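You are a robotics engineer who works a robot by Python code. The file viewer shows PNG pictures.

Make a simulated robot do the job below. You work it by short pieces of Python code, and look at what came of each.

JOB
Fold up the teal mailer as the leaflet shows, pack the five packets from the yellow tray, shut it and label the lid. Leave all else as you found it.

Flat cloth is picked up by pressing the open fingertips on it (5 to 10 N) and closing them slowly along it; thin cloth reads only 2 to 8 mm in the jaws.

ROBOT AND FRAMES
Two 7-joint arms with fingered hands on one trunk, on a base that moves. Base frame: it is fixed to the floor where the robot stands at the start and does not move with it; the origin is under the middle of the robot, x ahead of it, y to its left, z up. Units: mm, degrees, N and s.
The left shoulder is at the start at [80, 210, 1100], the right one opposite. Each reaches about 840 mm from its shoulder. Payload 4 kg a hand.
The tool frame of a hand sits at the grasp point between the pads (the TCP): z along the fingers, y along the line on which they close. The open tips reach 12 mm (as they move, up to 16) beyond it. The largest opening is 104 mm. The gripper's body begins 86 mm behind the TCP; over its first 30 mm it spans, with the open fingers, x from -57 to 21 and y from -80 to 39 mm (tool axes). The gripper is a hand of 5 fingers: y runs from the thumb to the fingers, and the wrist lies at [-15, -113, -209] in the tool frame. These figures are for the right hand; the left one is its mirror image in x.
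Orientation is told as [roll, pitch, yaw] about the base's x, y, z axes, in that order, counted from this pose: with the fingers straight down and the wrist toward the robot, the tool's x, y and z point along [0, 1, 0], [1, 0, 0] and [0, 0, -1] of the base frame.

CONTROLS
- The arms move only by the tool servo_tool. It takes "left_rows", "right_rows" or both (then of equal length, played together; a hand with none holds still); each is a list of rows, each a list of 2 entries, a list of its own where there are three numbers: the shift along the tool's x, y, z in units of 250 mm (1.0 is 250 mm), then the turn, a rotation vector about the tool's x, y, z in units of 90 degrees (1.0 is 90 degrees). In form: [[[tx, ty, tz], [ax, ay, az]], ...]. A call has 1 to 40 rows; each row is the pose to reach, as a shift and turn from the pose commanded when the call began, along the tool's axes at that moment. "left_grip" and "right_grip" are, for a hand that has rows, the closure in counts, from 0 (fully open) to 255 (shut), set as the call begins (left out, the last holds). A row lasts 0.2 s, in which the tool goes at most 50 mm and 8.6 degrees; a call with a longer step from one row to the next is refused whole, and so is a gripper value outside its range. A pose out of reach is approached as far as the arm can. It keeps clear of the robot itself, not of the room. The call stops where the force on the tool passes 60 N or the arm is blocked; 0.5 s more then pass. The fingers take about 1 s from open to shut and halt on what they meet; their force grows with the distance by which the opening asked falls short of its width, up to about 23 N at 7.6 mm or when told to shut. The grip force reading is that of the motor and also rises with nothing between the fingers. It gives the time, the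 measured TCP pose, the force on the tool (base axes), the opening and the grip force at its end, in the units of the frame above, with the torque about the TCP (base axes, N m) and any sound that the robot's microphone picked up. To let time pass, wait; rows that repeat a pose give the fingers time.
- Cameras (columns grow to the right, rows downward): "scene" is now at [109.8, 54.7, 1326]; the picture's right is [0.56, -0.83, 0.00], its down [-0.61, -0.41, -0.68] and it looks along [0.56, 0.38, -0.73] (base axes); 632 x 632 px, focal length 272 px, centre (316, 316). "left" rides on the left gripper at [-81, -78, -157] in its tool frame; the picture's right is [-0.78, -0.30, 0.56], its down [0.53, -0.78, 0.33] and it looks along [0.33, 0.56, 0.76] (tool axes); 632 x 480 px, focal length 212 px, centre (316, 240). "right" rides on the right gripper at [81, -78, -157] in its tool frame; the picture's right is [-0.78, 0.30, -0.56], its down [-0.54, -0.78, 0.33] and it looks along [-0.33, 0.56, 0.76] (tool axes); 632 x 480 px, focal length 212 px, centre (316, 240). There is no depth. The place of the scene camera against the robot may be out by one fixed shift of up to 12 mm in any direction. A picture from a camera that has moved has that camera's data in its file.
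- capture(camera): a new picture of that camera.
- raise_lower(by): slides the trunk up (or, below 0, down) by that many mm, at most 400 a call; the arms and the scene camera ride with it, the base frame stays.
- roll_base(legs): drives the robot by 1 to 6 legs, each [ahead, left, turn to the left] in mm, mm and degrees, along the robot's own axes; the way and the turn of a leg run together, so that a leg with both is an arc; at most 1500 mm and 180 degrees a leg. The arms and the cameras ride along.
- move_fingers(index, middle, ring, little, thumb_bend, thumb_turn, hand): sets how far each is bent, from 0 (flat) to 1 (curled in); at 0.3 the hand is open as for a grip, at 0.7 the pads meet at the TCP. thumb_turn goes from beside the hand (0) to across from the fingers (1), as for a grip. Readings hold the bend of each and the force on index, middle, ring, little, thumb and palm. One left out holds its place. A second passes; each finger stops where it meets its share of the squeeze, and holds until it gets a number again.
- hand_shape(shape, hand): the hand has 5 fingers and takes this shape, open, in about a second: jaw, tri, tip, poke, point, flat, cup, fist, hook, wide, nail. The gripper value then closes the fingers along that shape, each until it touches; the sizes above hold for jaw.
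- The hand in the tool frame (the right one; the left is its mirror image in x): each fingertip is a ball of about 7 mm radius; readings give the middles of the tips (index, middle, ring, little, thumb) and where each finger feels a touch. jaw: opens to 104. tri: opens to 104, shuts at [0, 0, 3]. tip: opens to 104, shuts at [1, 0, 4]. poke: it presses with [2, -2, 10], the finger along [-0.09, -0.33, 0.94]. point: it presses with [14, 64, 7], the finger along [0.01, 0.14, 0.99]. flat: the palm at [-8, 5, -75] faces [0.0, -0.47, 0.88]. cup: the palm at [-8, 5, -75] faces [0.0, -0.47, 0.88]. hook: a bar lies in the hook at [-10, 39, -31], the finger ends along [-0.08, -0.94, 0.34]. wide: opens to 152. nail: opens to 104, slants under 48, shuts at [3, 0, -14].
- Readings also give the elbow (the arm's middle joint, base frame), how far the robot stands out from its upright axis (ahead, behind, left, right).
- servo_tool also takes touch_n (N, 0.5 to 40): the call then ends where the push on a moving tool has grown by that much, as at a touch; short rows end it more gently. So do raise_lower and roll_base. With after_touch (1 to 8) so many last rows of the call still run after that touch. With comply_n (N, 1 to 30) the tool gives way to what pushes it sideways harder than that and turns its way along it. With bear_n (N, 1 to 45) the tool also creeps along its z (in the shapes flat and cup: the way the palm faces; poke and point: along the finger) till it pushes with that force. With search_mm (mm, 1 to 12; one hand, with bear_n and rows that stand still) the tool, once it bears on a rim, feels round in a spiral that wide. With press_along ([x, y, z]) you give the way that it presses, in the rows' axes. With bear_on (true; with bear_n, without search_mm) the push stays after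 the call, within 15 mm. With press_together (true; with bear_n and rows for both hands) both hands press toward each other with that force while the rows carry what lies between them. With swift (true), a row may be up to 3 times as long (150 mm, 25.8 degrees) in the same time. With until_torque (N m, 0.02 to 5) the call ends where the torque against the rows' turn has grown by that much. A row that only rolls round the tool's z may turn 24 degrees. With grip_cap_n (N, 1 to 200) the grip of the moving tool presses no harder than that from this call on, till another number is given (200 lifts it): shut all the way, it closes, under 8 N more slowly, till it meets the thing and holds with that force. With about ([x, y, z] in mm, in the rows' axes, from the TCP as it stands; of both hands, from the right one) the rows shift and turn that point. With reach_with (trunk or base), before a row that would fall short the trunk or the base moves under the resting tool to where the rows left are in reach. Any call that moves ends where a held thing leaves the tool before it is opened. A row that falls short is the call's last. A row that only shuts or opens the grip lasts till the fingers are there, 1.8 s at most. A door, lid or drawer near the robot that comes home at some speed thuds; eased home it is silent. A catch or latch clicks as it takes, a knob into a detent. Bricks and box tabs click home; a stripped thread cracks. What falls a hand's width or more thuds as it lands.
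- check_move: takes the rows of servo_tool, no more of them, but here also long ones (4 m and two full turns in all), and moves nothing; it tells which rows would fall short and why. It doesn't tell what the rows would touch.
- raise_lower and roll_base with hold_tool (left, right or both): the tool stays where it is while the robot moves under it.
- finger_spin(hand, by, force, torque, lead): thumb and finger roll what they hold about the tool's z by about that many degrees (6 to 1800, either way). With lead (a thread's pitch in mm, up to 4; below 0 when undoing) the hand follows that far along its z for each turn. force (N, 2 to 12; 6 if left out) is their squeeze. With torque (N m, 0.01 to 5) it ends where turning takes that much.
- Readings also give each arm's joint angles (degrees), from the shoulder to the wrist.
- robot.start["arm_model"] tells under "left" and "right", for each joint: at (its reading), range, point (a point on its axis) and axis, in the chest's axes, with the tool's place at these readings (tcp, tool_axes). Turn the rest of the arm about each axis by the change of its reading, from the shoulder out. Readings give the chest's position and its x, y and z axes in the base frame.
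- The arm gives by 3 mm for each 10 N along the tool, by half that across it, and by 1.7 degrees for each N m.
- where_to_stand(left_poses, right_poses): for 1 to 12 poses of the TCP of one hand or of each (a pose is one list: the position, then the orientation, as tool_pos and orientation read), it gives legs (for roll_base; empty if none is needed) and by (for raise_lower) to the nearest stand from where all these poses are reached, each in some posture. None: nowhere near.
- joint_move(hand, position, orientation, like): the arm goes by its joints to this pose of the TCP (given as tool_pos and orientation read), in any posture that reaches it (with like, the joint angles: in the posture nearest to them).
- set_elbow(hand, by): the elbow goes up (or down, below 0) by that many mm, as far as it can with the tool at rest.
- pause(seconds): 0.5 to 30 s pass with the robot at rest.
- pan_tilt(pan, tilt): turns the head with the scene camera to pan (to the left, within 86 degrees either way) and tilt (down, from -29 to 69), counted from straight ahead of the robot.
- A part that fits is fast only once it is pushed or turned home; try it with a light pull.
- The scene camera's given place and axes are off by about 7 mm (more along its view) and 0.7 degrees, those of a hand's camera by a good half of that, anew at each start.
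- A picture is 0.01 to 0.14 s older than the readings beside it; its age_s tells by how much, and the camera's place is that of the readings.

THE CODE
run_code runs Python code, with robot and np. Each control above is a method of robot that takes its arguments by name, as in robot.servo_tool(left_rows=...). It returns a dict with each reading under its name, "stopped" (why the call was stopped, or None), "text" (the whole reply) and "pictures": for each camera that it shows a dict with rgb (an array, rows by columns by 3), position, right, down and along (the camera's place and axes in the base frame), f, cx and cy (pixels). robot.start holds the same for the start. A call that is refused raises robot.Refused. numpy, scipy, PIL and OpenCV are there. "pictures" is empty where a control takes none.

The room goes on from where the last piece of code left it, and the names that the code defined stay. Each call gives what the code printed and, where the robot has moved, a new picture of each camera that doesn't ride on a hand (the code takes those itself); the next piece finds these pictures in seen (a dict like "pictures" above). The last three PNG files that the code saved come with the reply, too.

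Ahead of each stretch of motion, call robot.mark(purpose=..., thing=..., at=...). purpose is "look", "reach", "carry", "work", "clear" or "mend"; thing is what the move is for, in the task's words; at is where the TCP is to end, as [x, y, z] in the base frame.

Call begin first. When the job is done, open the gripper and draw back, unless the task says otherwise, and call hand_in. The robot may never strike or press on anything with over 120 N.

Request:
begin()

```text
The code runs in /workdir/runs/start0.
time_s: 0.0
left_tool_pos: [366.1, 382.0, 935.3]
left_orientation: [-0.1, 0.0, -0.1]
left_force: [0.5, 1.3, -0.4]
left_torque: [-0.01, -0.01, -0.01]
left_finger_gap: 103.8
left_grasp_force: 0.0
left_shape: jaw
left_bend: [0.3, 0.3, 0.3, 0.3, 0.3, 0.97]
left_finger forces: [0.0, 0.0, 0.0, 0.0, 0.0, 0.0]
left_fingertips: [[-5.6, 58.6, 2.6], [10.8, 59.1, 4.6], [27.7, 59.7, 0.4], [42.7, 57.2, -19.2], [-0.5, -59.1, 1.5]]
left_joint angles: [74.7, 44.6, -31.1, 121.8, 53.7, -115.3, -1.8]
left_elbow: [122.6, 402.6, 874.5]
right_tool_pos: [487.3, 35.7, 951.9]
right_orientation: [-0.1, 0.1, 0.0]
right_force: [-0.1, -0.1, -0.1]
right_torque: [-0.01, -0.02, 0.02]
right_finger_gap: 103.7
right_grasp_force: 0.0
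right_shape: jaw
right_bend: [0.3, 0.3, 0.3, 0.3, 0.3, 0.97]
right_finger forces: [0.0, 0.0, 0.0, 0.0, 0.0, 0.1]
right_fingertips: [[6.1, 58.0, 2.4], [-10.9, 59.1, 3.9], [-28.2, 58.8, -0.3], [-42.8, 57.1, -19.1], [0.2, -59.0, 1.3]]
right_joint angles: [-36.2, 52.2, -2.7, 95.0, -22.1, -115.1, 23.2]
right_elbow: [260.9, -79.3, 900.4]
trunk travel left (down, up): [-475.0, 365.0]
robot x, y, heading: [-0.4, -1.1, 0.0]
stands out: [563.0, 270.0, 479.0, 299.0]
chest position: [2.3, 0.7, 1099.5]
chest axes: [[1.0, 0.0, -0.0021], [0.0, 1.0, -0.0015], [0.0021, 0.0015, 1.0]]
head pan, tilt: [34.3, 47.1]
at 0 s; pictures: scene
```

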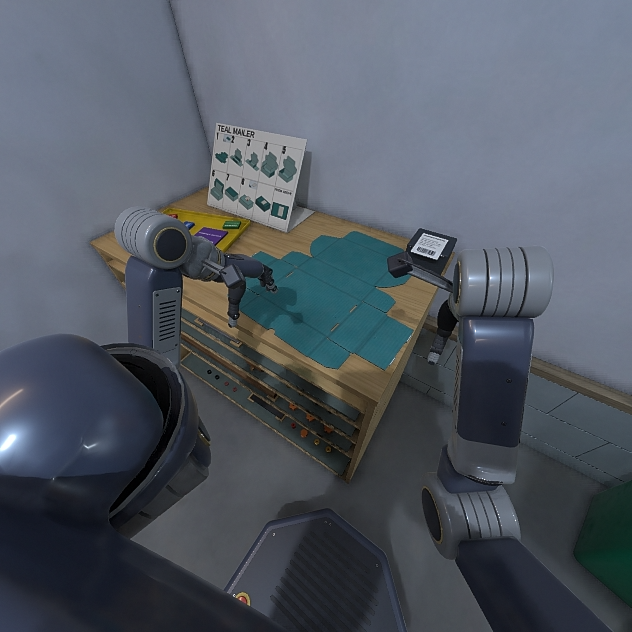

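```python
from PIL import Image
import cv2, json
print(robot.start.keys())
print(json.dumps(robot.start['arm_model'], default=lambda o: o.tolist() if hasattr(o,'tolist') else str(o)))
P={}
for c in ['scene','left','right']:
    r=robot.capture(camera=c)
    p=r['pictures'][c]; P[c]=p
    print(c,{k:v for k,v in p.items() if k!='rgb'})
def save(p,name,box=None,s=1):
    im=Image.fromarray(np.asarray(p['rgb'] if isinstance(p,dict) else p).astype(np.uint8))
    if box: im=im.crop(box)
    if s!=1: im=im.resize((int(im.width*s),int(im.height*s)),Image.LANCZOS)
    im.save(name)
save(P['scene'],'a.png',(80,100,480,420),3)
save(P['left'],'b.png',None,2)
save(P['right'],'c.png',None,2)
```

```text
dict_keys(['stopped', 'text', 'time_s', 'left_tool_pos', 'left_orientation', 'left_force', 'left_torque', 'left_finger_gap', 'left_grasp_force', 'left_shape', 'left_bend', 'left_finger forces', 'left_fingertips', 'left_joint angles', 'left_elbow', 'right_tool_pos', 'right_orientation', 'right_force', 'right_torque', 'right_finger_gap', 'right_grasp_force', 'right_shape', 'right_bend', 'right_finger forces', 'right_fingertips', 'right_joint angles', 'right_elbow', 'trunk travel left (down, up)', 'robot x, y, heading', 'stands out', 'chest position', 'chest axes', 'head pan, tilt', 'pictures', 'arm_model'])
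{"left": {"at": [74.7, 44.56, -31.12, 121.77, 53.66, -115.32, -1.78], "range": [[-107.0, 107.0], [-66.0, 124.0], [-147.0, 147.0], [2.0, 147.0], [-164.0, 164.0], [-115.0, 115.0], [-172.0, 172.0]], "point": [[77.6, 208.2, 70.6], [77.7, 208.4, 0.6], [94.5, 269.4, -63.4], [120.5, 402.7, -224.8], [154.7, 389.0, -133.9], [248.8, 394.4, 47.0], [291.1, 394.5, -8.8]], "axis": [[-0.0021, -0.0015, 1.0], [0.9645, -0.2639, 0.0016], [-0.1867, -0.6779, 0.7111], [0.7294, -0.5805, -0.362], [-0.4612, -0.0265, -0.8869], [0.0252, -0.9995, 0.0168], [-0.6045, -0.0019, 0.7966]], "slides": [false, false, false, false, false, false, false], "tcp": [363.0, 379.9, -161.9], "tool_axes": [[-0.0004, 1.0, 0.0021], [1.0, 0.0004, 0.0034], [0.0034, 0.0021, -1.0]]}, "right": {"at": [-36.22, 52.23, -2.65, 95.0, -22.06, -115.07, 23.18], "range": [[-107.0, 107.0], [-66.0, 124.0], [-147.0, 147.0], [2.0, 147.0], [-164.0, 164.0], [-115.0, 115.0], [-172.0, 172.0]], "point": [[77.6, -211.8, 69.9], [77.7, -211.6, -0.1], [135.2, -169.5, -55.0], [260.1, -79.2, -199.0], [285.6, -55.1, -107.5], [368.7, 17.4, 64.2], [411.0, 17.5, 8.4]], "axis": [[0.0021, 0.0015, -1.0], [0.5909, -0.8067, 0.0], [0.639, 0.468, -0.6105], [0.6131, -0.7892, 0.0367], [0.4072, 0.3554, 0.8414], [0.3139, -0.9195, 0.2365], [0.6043, 0.0014, -0.7967]], "slides": [false, false, false, false, false, false, false], "tcp": [482.8, 32.8, -144.7], "tool_axes": [[-0.0004, 1.0, 0.0015], [1.0, 0.0004, 0.0032], [0.0032, 0.0015, -1.0]]}}
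scene {'position': array([ 109.8,   54.7, 1326. ]), 'right': array([ 5.639e-01, -8.259e-01,  1.000e-04]), 'down': array([-0.6059, -0.4138, -0.6795]), 'along': array([ 0.5612,  0.3831, -0.7337]), 'f': 272.5, 'cx': 316.0, 'cy': 316.0, 'age_s': 0.037}
left {'position': array([ 289. ,  301. , 1092.4]), 'right': array([-0.2965, -0.7762, -0.5563]), 'down': array([-0.7773,  0.5346, -0.3317]), 'along': array([ 0.5549,  0.3341, -0.7619]), 'f': 211.6, 'cx': 316.0, 'cy': 240.0, 'age_s': 0.035}
right {'position': array([ 408.5,  118.6, 1111.5]), 'right': array([ 0.2974, -0.7744,  0.5584]), 'down': array([-0.7766, -0.5365, -0.3303]), 'along': array([ 0.5554, -0.3355, -0.7609]), 'f': 211.6, 'cx': 316.0, 'cy': 240.0, 'age_s': 0.025}
at 0 s; pictures: a.png, b.png, c.png
```

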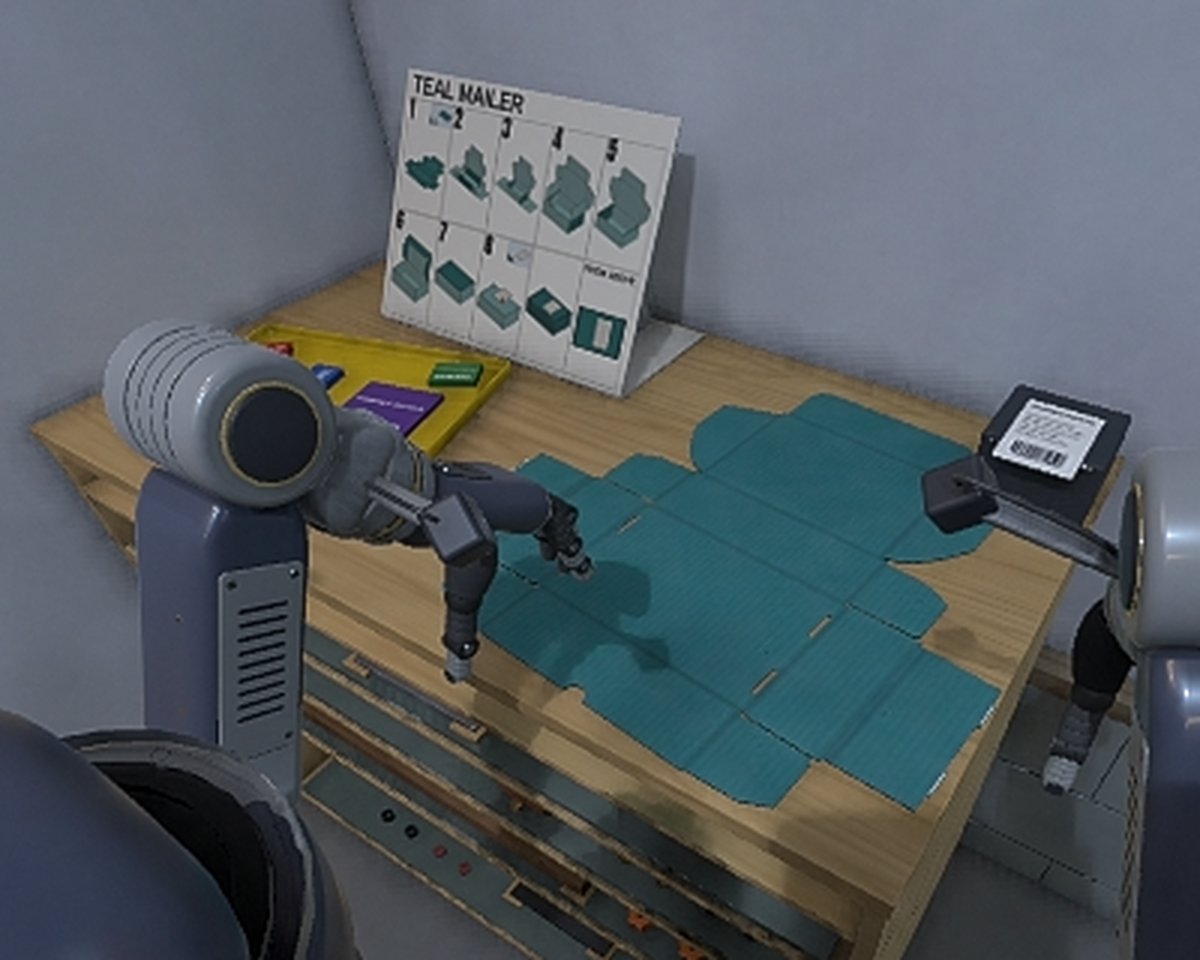

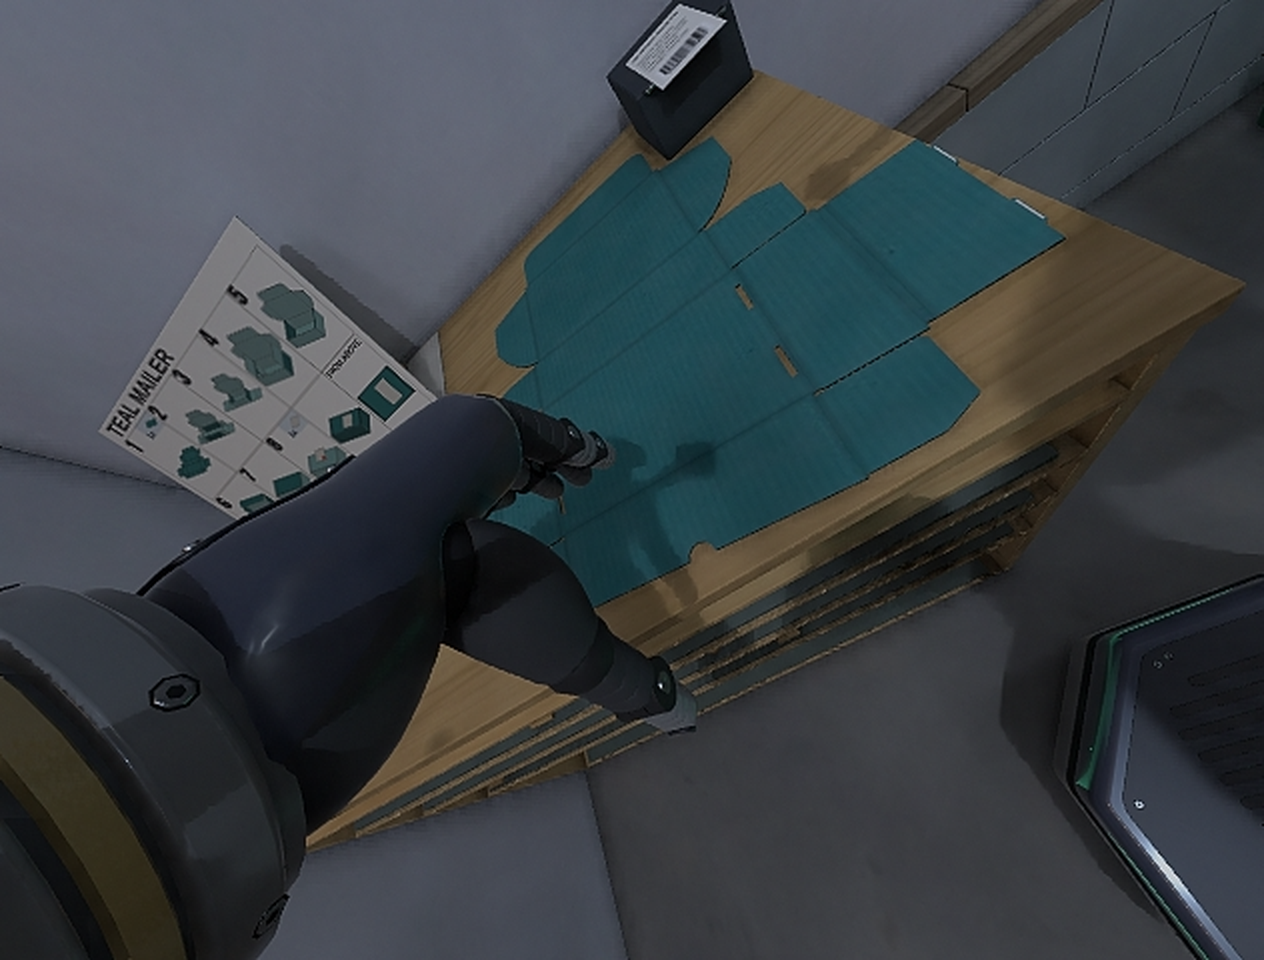

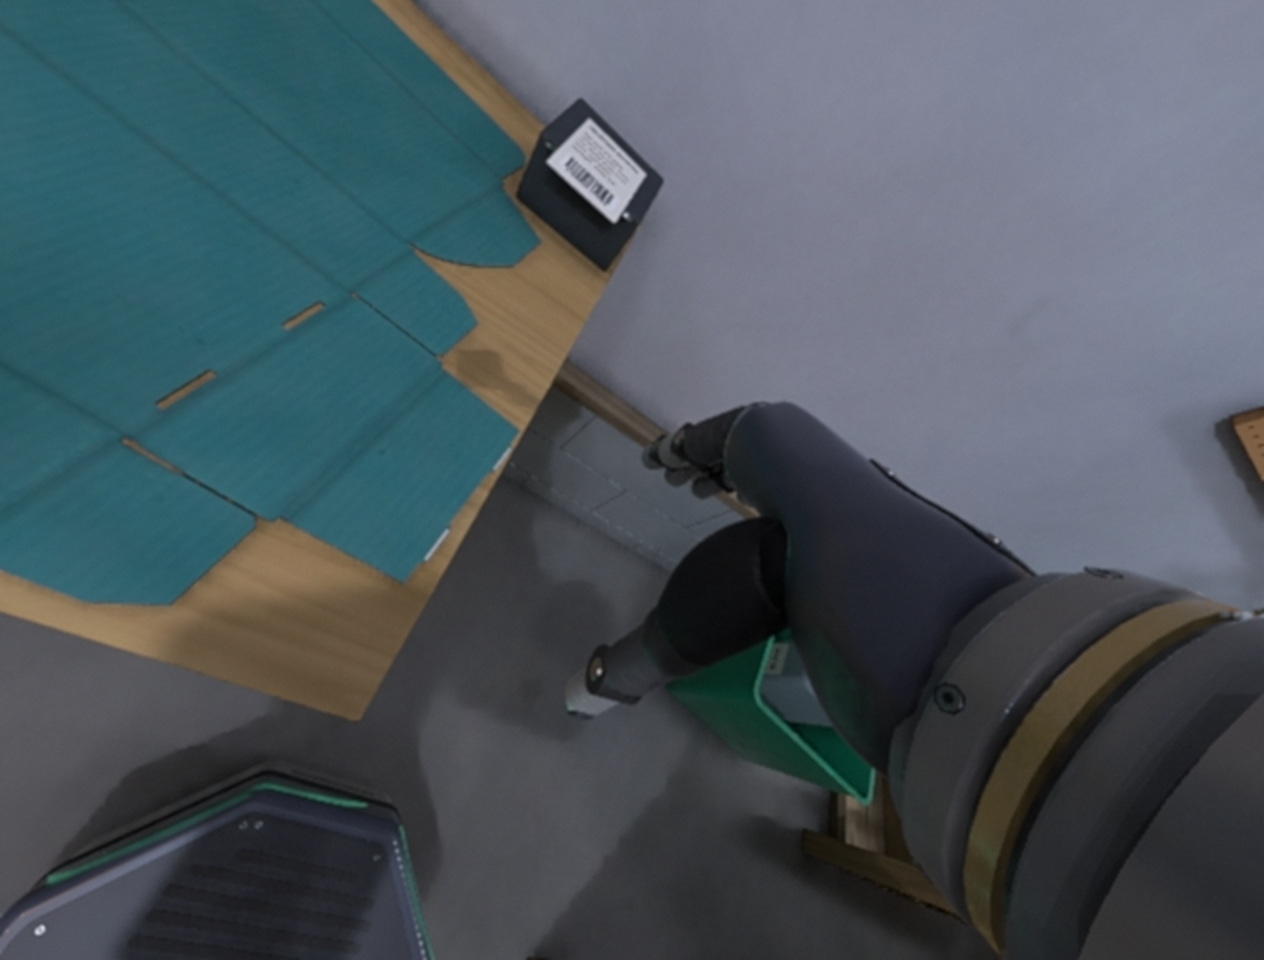

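```python
def ray(p,u,v):
    d=p['along']+p['right']*(u-p['cx'])/p['f']+p['down']*(v-p['cy'])/p['f']
    return np.array(p['position'],float), d/np.linalg.norm(d)
def tri(obs):
    A=np.zeros((3,3));b=np.zeros(3)
    for p,u,v in obs:
        o,d=ray(p,u,v);M=np.eye(3)-np.outer(d,d);A+=M;b+=M@o
    X=np.linalg.solve(A,b)
    res=[np.linalg.norm(np.cross(X-ray(p,u,v)[0],ray(p,u,v)[1])) for p,u,v in obs]
    return X.round(1),np.round(res,1)
def onz(p,u,v,z):
    o,d=ray(p,u,v);return o+d*(z-o[2])/d[2]
def proj(p,X):
    d=np.asarray(X,float)-p['position'];w=d@p['along']
    return np.stack([p['cx']+p['f']*(d@p['right'])/w,p['cy']+p['f']*(d@p['down'])/w],-1)
S,L,R=P['scene'],P['left'],P['right']
def s3(u,v): return (S,80+u/3,100+v/3)
print('slot near',tri([s3(765,682),(L,786/2,361/2),(R,186/2,390/2)]))
print('slot far',tri([s3(821,626),(L,744/2,296/2),(R,304/2,316/2)]))
print('inner corner near',tri([s3(917,810),(L,1065/2,238/2),(R,403/2,582/2)]))
print('inner corner far',tri([s3(1000,690),(L,918/2,139/2),(R,518/2,432/2)]))
print('table corner',tri([(L,1245/2,285/2),(R,360/2,719/2)]))
print('label corner',tri([s3(1072,480),(L,726/2,20/2),(R,616/2,223/2)]))
print('label corner',tri([s3(992,454),(L,665/2,90/2),(R,547/2,162/2)]))
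save(S,'a.png',(200,115,315,240),9)
save(L,'b.png',(40,100,230,270),6)
```

```text
slot near (array([509.9, 267.1, 798.3]), array([1.9, 3.2, 2.9]))
slot far (array([594.2, 260.2, 799.9]), array([2. , 4.5, 3.5]))
inner corner near (array([464. , 107.5, 803.3]), array([2.1, 1.1, 1.4]))
inner corner far (array([604.6,  98.4, 808.8]), array([2.3, 3. , 2.8]))
table corner (array([390.3,  84.5, 796.6]), array([0.3, 0.3]))
label corner (array([821.3, 130.1, 877.8]), array([2.6, 5.6, 4.2]))
label corner (array([818.8, 206.2, 876.7]), array([1.7, 3.7, 3.8]))
at 0 s; pictures: a.png, b.png
```

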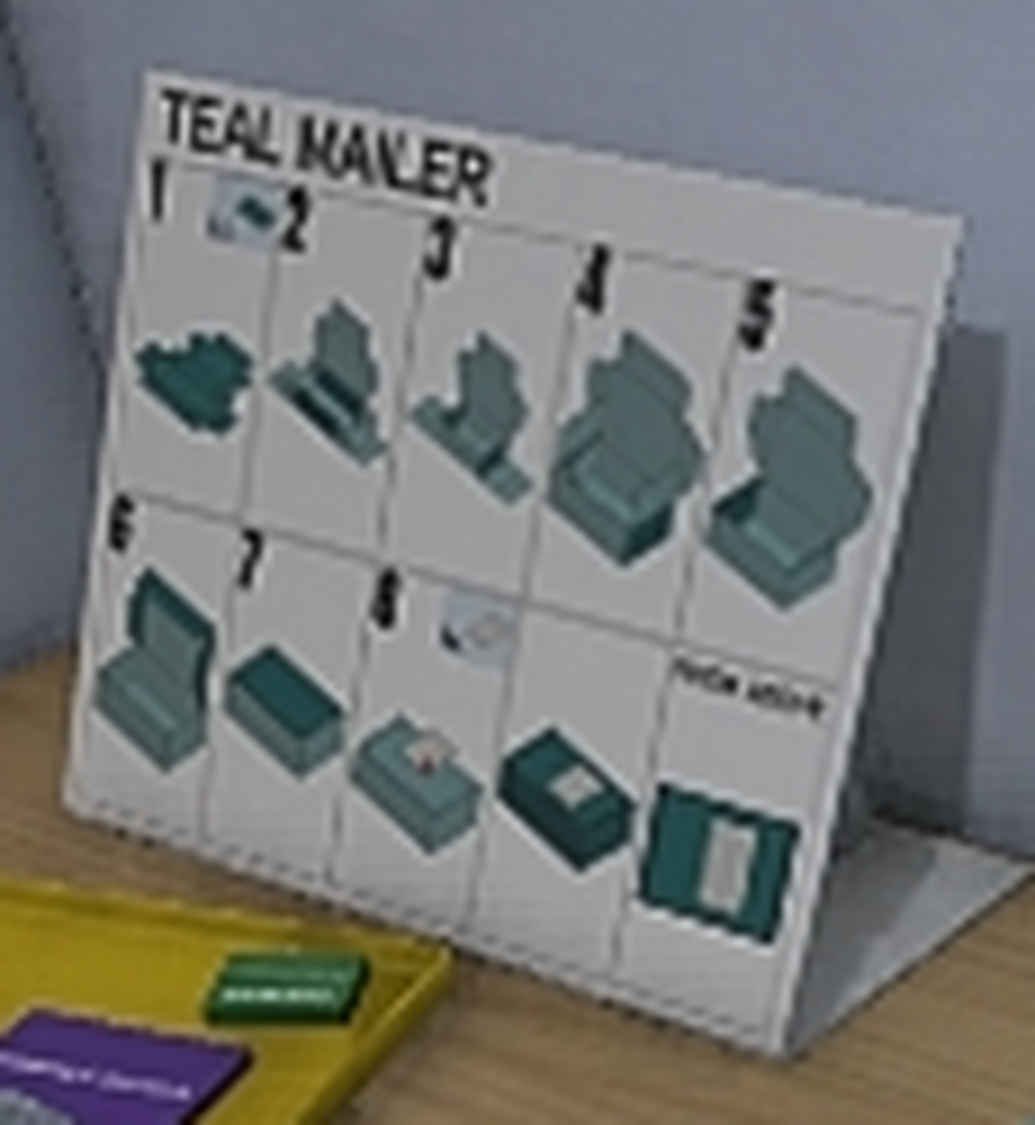

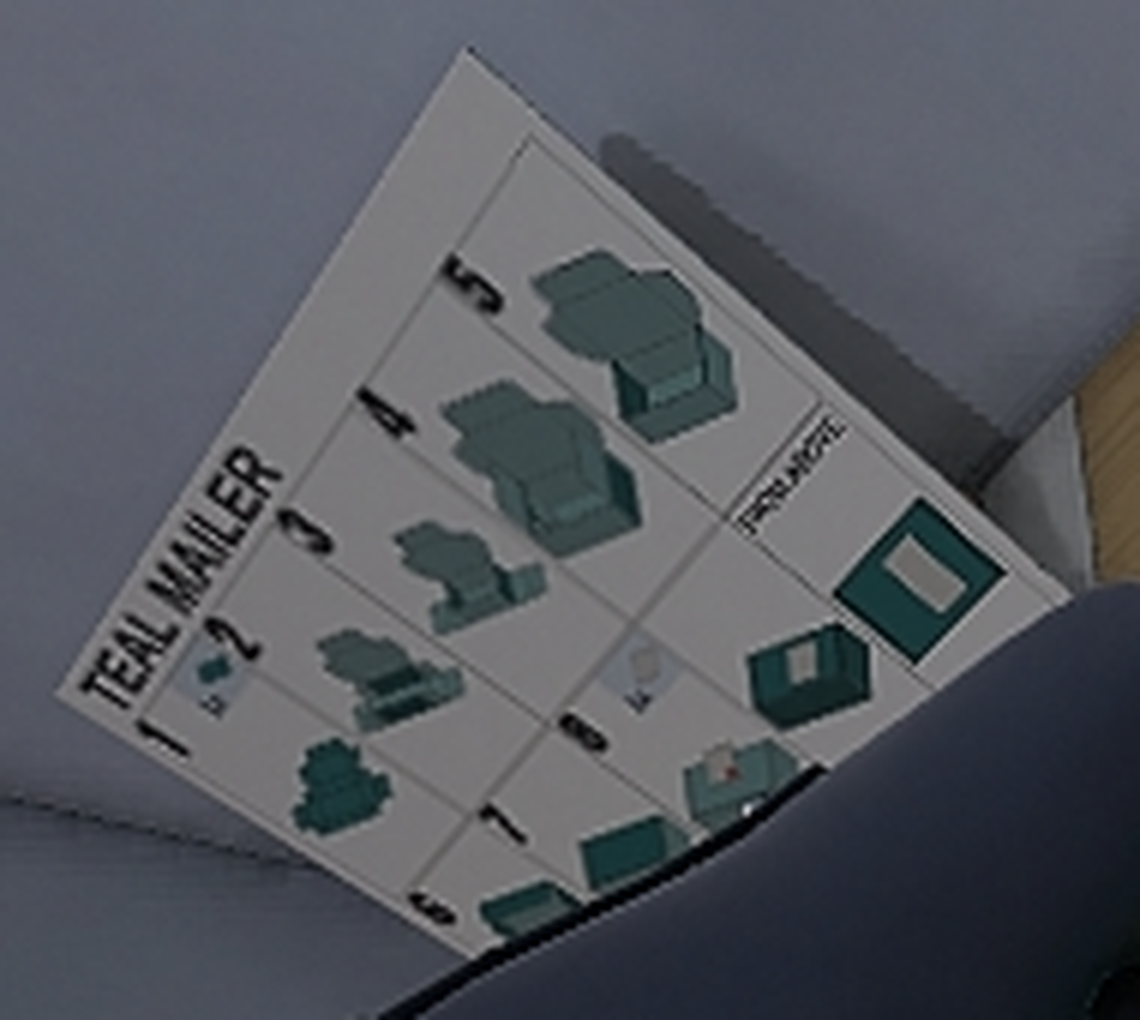

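```python
from PIL import ImageDraw
def ortho(p,z,xr,yr,s=2,grid=50,name=None,gain=1.0):
    xs=np.arange(xr[1],xr[0],-1/s);ys=np.arange(yr[1],yr[0],-1/s)
    X,Y=np.meshgrid(xs,ys,indexing='ij')
    uv=proj(p,np.stack([X,Y,np.full_like(X,z)],-1)).astype(np.float32)
    im=cv2.remap(np.asarray(p['rgb']).astype(np.uint8),uv[...,0]-0.5,uv[...,1]-0.5,cv2.INTER_CUBIC)
    im=Image.fromarray(np.clip(im*float(gain),0,255).astype(np.uint8));d=ImageDraw.Draw(im,'RGBA')
    if grid:
        for x in range(int(np.ceil(xr[0]/grid)*grid),int(xr[1]),grid):
            v=(xr[1]-x)*s;d.line([(0,v),(im.width,v)],fill=(255,255,255,50));d.text((2,v),str(x),fill=(255,255,0))
        for y in range(int(np.ceil(yr[0]/grid)*grid),int(yr[1]),grid):
            u=(yr[1]-y)*s;d.line([(u,0),(u,im.height)],fill=(255,255,255,50));d.text((u+2,2),str(y),fill=(255,255,0))
    if name: im.save(name)
    return im
ortho(S,800,(330,1000),(30,1150),1.4,name='a.png',gain=1.3)
ortho(L,800,(350,950),(50,700),2,name='b.png',gain=1.8)
ortho(R,800,(350,950),(50,700),2,name='c.png',gain=1.3)
```

```text
at 0 s; pictures: a.png, b.png, c.png
```

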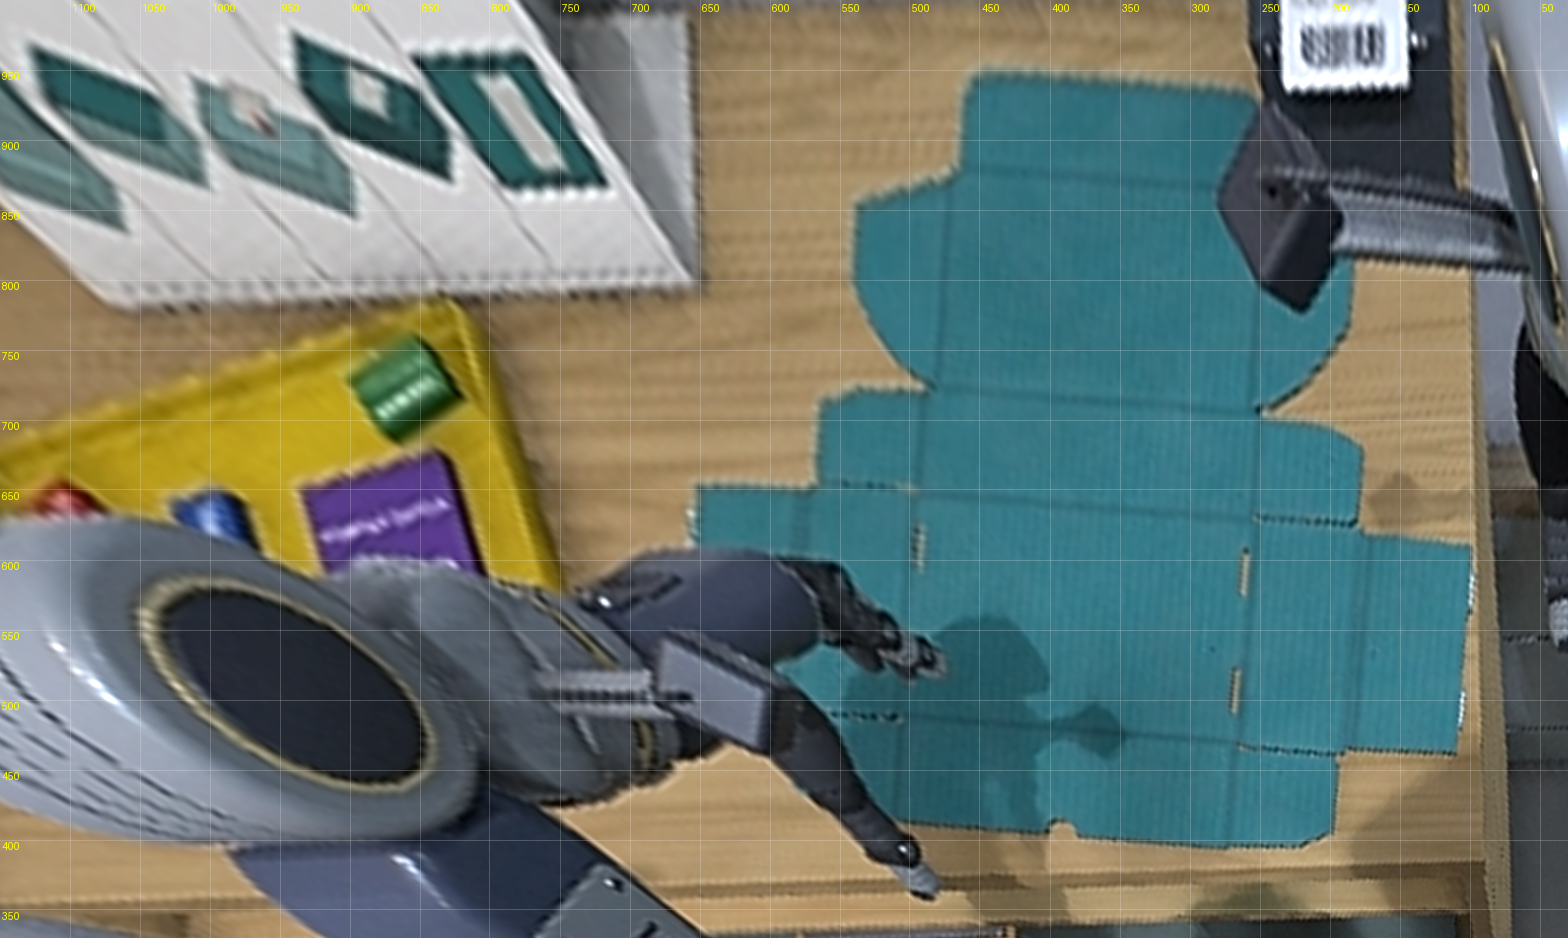

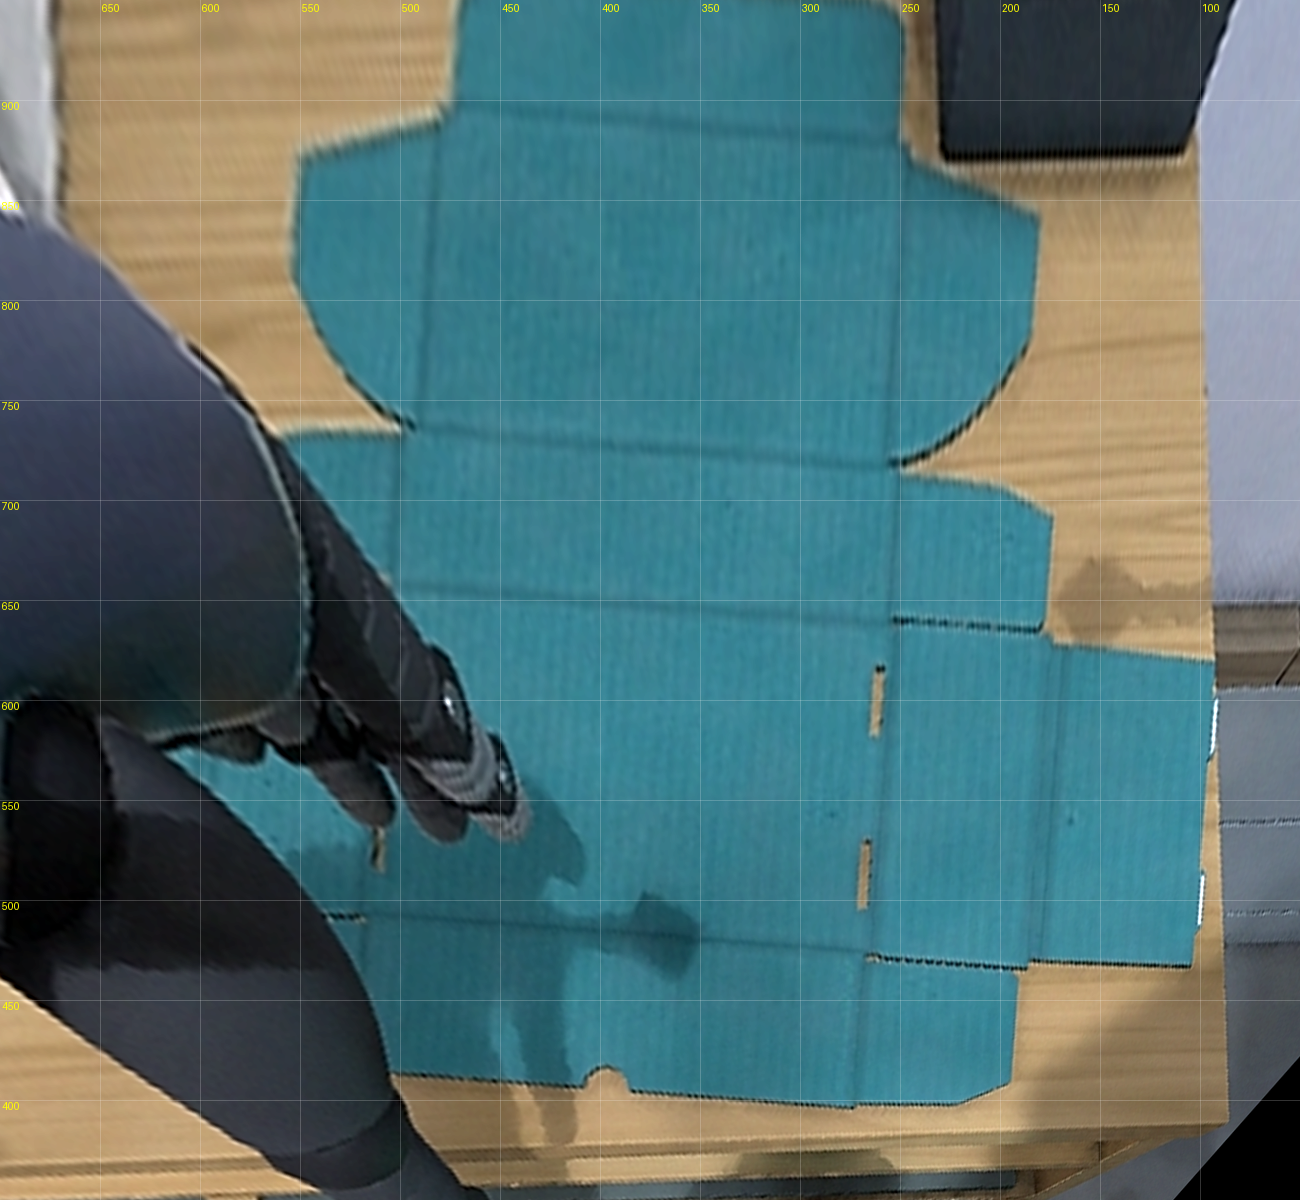

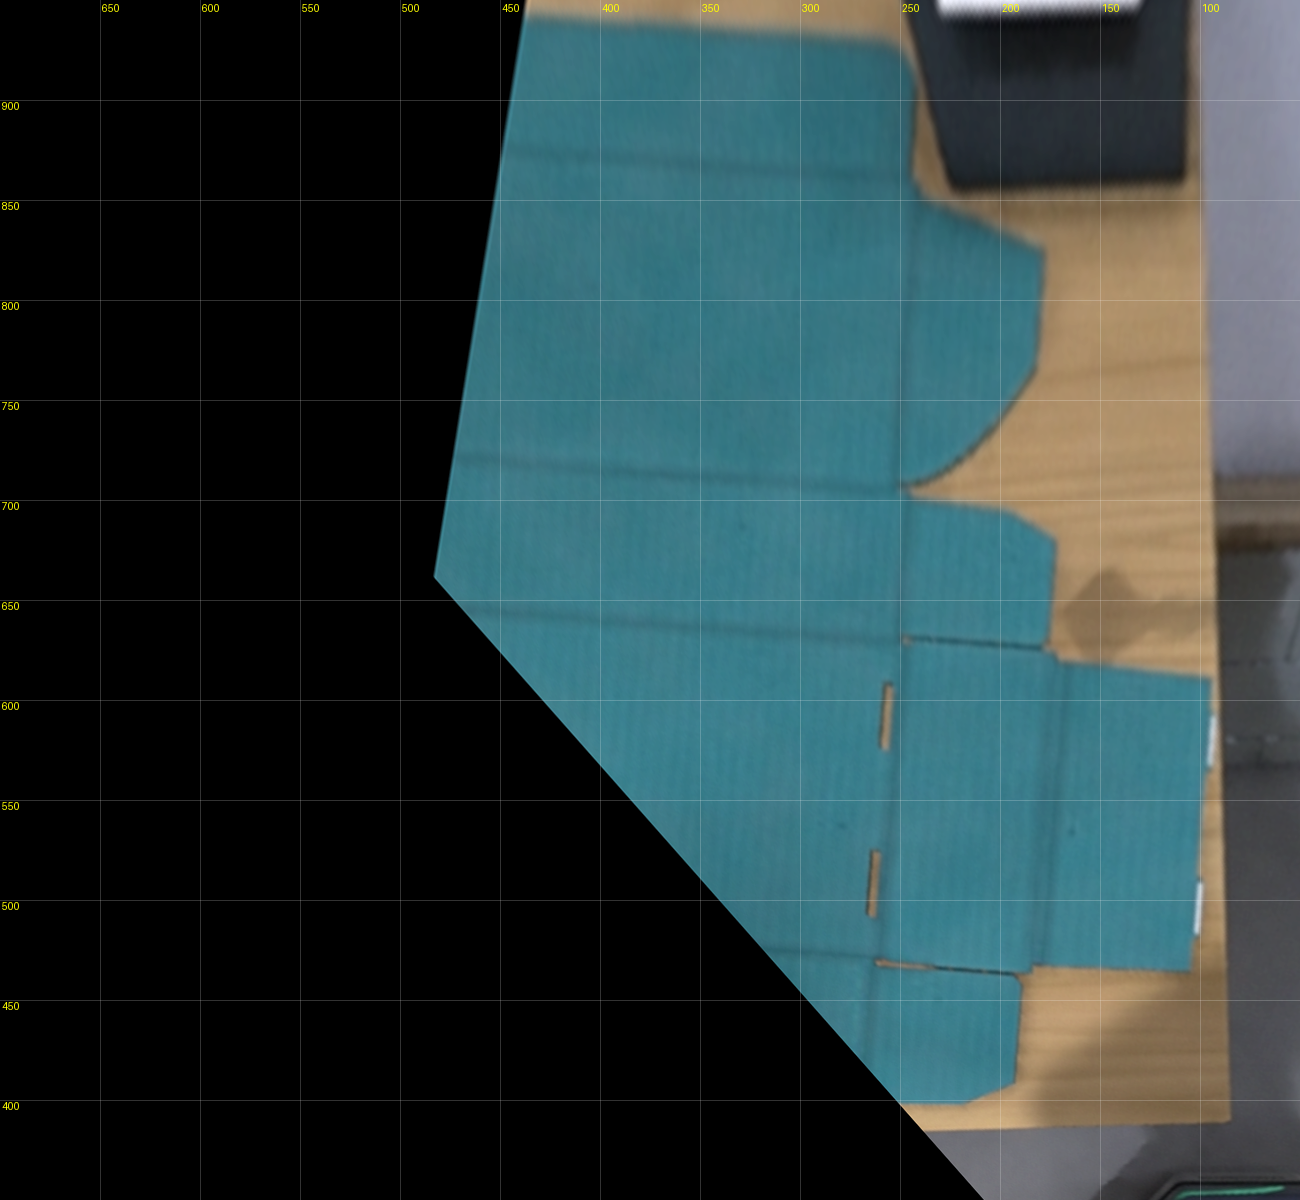

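```python
import datetime
from scipy.spatial.transform import Rotation as Rot
from scipy.optimize import least_squares
AM=robot.start['arm_model']
R0=np.array([[0,1,0],[1,0,0],[0,0,-1.]]).T
def ori2R(o): return Rot.from_euler('xyz',o,degrees=True).as_matrix()@R0
def R2ori(Rm): return Rot.from_matrix(Rm@R0.T).as_euler('xyz',degrees=True)
def rv(v,deg): 
    v=np.asarray(v,float);return Rot.from_rotvec(v/np.linalg.norm(v)*np.radians(deg)).as_matrix()
def fk(h,q):
    m=AM[h];Rm=np.eye(3);t=np.zeros(3);pts=[]
    for i in range(7):
        p=np.array(m['point'][i]);a=np.array(m['axis'][i]);a=a/np.linalg.norm(a)
        pts.append(Rm@p+t)
        th=np.radians(q[i]-m['at'][i]);K=np.array([[0,-a[2],a[1]],[a[2],0,-a[0]],[-a[1],a[0],0]])
        Ri=np.eye(3)+np.sin(th)*K+(1-np.cos(th))*K@K
        t=Rm@(p-Ri@p)+t;Rm=Rm@Ri
    return Rm@np.array(m['tcp'])+t,Rm@np.array(m['tool_axes']).T,np.array(pts)
def ik(h,pos,Rm,chest,q0=None):
    m=AM[h];rg=np.array(m['range']);q0=np.clip(np.array(m['at'] if q0 is None else q0,float),rg[:,0]+.5,rg[:,1]-.5)
    mid=rg.mean(1);hw=(rg[:,1]-rg[:,0])/2
    def f(q):
        p,Rq,_=fk(h,q)
        return np.r_[p+chest-pos,Rot.from_matrix(Rq@Rm.T).as_rotvec()*200,0.5*((q-mid)/hw)**3]
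    s=least_squares(f,q0,bounds=(rg[:,0],rg[:,1]))
    return s.x,np.linalg.norm(s.fun[:6]),fk(h,s.x)[2][3]+chest
np.set_printoptions(precision=1,suppress=True,linewidth=160)
for dz in [0,100,180,260]:
    print('dz',dz)
    ch=np.array([2,380,1100+dz])
    for pos,o in [((470,330,810),(0,0,0)),((350,300,780),(0,-30,0)),((650,200,810),(0,0,60)),((480,150,810),(0,0,90)),((480,260,960),(0,0,90)),((830,170,880),(0,-45,0))]:
        q,e,el=ik('right',np.array(pos,float),ori2R(o),ch)
        print(pos,o,q,round(e,1),el)
print(tri([(S,330,508),(R,270/2,770/2),(L,1090/2,637/2)]))
```

```text
dz 0
(470, 330, 810) (0, 0, 0) [-65.4  29.   47.  107.3 -29.8 -88.5   5.4] 0.0 [122.6 296.4 831.4]
(350, 300, 780) (0, -30, 0) [-34.7 -30.3 -15.8 125.9 -63.8 -55.1  63.3] 0.0 [-54.5  68.7 850.1]
(650, 200, 810) (0, 0, 60) [ 27.8  68.8 -59.8  45.5  82.8 -71.2 -53.3] 0.0 [316.2  24.5 982.4]
(480, 150, 810) (0, 0, 90) [ 56.7  70.1 -81.9  77.5 103.9 -81.5 -72.9] 0.0 [217.8 -77.2 995. ]
(480, 260, 960) (0, 0, 90) [ 42.1  84.5 -69.3  83.3 109.8 -85.3 -47.3] 0.0 [ 288.5  -45.1 1064.4]
(830, 170, 880) (0, -45, 0) [  2.   52.2  -1.3  42.8   5.8 -13.2  -4.9] 0.0 [304.9 160.4 900.8]
dz 100
(470, 330, 810) (0, 0, 0) [-39.6  10.9  13.4  98.4 -18.2 -75.5  24.9] 0.0 [106.5 196.4 901.8]
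(350, 300, 780) (0, -30, 0) [-37.8 -30.2 -11.2 107.  -75.9 -47.4  86. ] 0.0 [-50.1  62.7 950.2]
(650, 200, 810) (0, 0, 60) [ 21.8  59.3 -49.7  34.3  74.6 -65.3 -65.4] 0.0 [ 308.    61.2 1036.2]
(480, 150, 810) (0, 0, 90) [ 55.2  57.4 -82.8  69.1  93.8 -77.8 -82.4] 0.0 [ 207.3  -49.1 1036.1]
(480, 260, 960) (0, 0, 90) [ 44.2  73.2 -77.6  84.6 101.3 -77.8 -53.6] 0.0 [ 271.2  -45.  1109.3]
(830, 170, 880) (0, -45, 0) [  4.4  52.9 -13.   23.   18.3   6.5  -7.5] 0.0 [ 306.5  146.8 1003.7]
dz 180
(470, 330, 810) (0, 0, 0) [-29.2   6.6   1.4  87.  -18.8 -61.4  32. ] 0.0 [ 92.7 176.3 979.7]
(350, 300, 780) (0, -30, 0) [-41.8 -25.6  -8.7  89.3 -86.2 -46.6 104.6] 0.0 [ -27.8   68.2 1017.7]
(650, 200, 810) (0, 0, 60) [ 10.7  58.1 -22.8  12.4  60.  -59.3 -83.3] 0.0 [ 319.2  115.5 1106. ]
(480, 150, 810) (0, 0, 90) [ 50.7  47.7 -77.5  57.2  86.  -75.4 -92.7] 0.0 [ 203.8  -13.1 1074.8]
(480, 260, 960) (0, 0, 90) [ 44.7  62.8 -81.2  81.   93.3 -73.9 -60.3] 0.0 [ 255.   -32.1 1140.3]
(830, 170, 880) (0, -45, 0) [  2.4  57.5 -64.9   2.   64.3  22.   -0.7] 18.8 [ 327.7  140.2 1112.3]
dz 260
(470, 330, 810) (0, 0, 0) [-23.6   6.6  -4.9  71.7 -22.4 -47.3  39.4] 0.0 [  94.5  173.2 1059.7]
(350, 300, 780) (0, -30, 0) [-49.  -17.9  -5.6  68.  -94.4 -49.5 123.2] 0.0 [   9.    83.9 1080.2]
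(650, 200, 810) (0, 0, 60) [  8.2  55.7 -46.1   2.   91.2 -46.1 -95.4] 23.5 [ 315.5  120.1 1179.8]
(480, 150, 810) (0, 0, 90) [  40.1   41.3  -65.    38.6   80.2  -71.8 -106.4] 0.0 [ 215.2   31.5 1129. ]
(480, 260, 960) (0, 0, 90) [ 43.4  51.6 -80.2  73.3  84.9 -71.6 -69. ] 0.0 [ 235.9   -5.9 1171.1]
(830, 170, 880) (0, -45, 0) [  2.2  53.  -71.2   2.   72.9  23.1  -3.4] 61.9 [ 315.   140.7 1174.8]
(array([260. , 100.7, 161.7]), array([6.6, 8.7, 9.1]))
at 0 s; pictures: none, as the robot has not moved
```

```python
P0=dict(P)
robot.mark(purpose="reach",thing="teal mailer",at=[507,416,1010])
r=robot.roll_base(legs=[[20,380,0]]);print(r['stopped'])
r=robot.raise_lower(by=60);print(r['stopped'])
r=robot.pan_tilt(pan=5,tilt=48);print(r['text'])
def caps(cs=('scene','left','right')):
    out={}
    for c in cs:
        rr=robot.capture(camera=c);out[c]=rr['pictures'][c]
    global last; last=rr
    return out
P1=caps()
save(P1['scene'],'a.png',(0,60,632,460),2.5)
save(P1['left'],'b.png',None,2)
save(P1['right'],'c.png',None,2)
```

```text
None
None
time_s: 5.6
left_tool_pos: [385.3, 764.4, 995.2]
left_orientation: [-0.1, 0.2, 0.2]
left_force: [-0.7, 0.5, 1.0]
left_torque: [0.0, -0.03, 0.04]
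left_finger_gap: 103.8
left_grasp_force: 0.0
left_shape: jaw
left_bend: [0.3, 0.3, 0.3, 0.3, 0.3, 0.97]
left_finger forces: [0.0, 0.0, 0.0, 0.0, 0.0, 0.1]
left_fingertips: [[-5.6, 58.6, 2.6], [10.8, 59.1, 4.6], [27.7, 59.7, 0.4], [42.7, 57.2, -19.2], [-0.5, -59.1, 1.5]]
left_joint angles: [74.7, 44.7, -31.0, 121.6, 53.8, -115.4, -1.9]
left_elbow: [141.5, 782.6, 935.5]
right_tool_pos: [506.5, 416.6, 1011.9]
right_orientation: [-0.1, 0.1, 0.2]
right_force: [-0.4, 0.1, 0.0]
right_torque: [0.02, 0.0, 0.05]
right_finger_gap: 103.7
right_grasp_force: 0.0
right_shape: jaw
right_bend: [0.3, 0.3, 0.3, 0.3, 0.3, 0.97]
right_finger forces: [0.1, 0.0, 0.0, 0.0, 0.1, 0.0]
right_fingertips: [[6.1, 58.0, 2.4], [-10.9, 59.1, 3.9], [-28.2, 58.8, -0.3], [-42.8, 57.1, -19.1], [0.2, -59.0, 1.3]]
right_joint angles: [-36.3, 52.3, -2.6, 94.8, -22.1, -115.1, 23.1]
right_elbow: [281.0, 302.3, 959.6]
trunk travel left (down, up): [-535.0, 305.0]
robot x, y, heading: [18.6, 382.6, 0.3]
stands out: [563.0, 270.0, 480.0, 299.0]
chest position: [21.7, 382.1, 1160.0]
chest axes: [[1.0, 0.003, -0.0021], [-0.0031, 1.0, -0.0015], [0.0021, 0.0015, 1.0]]
head pan, tilt: [4.9, 48.0]
at 6 s; pictures: scene, a.png, b.png, c.png
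```

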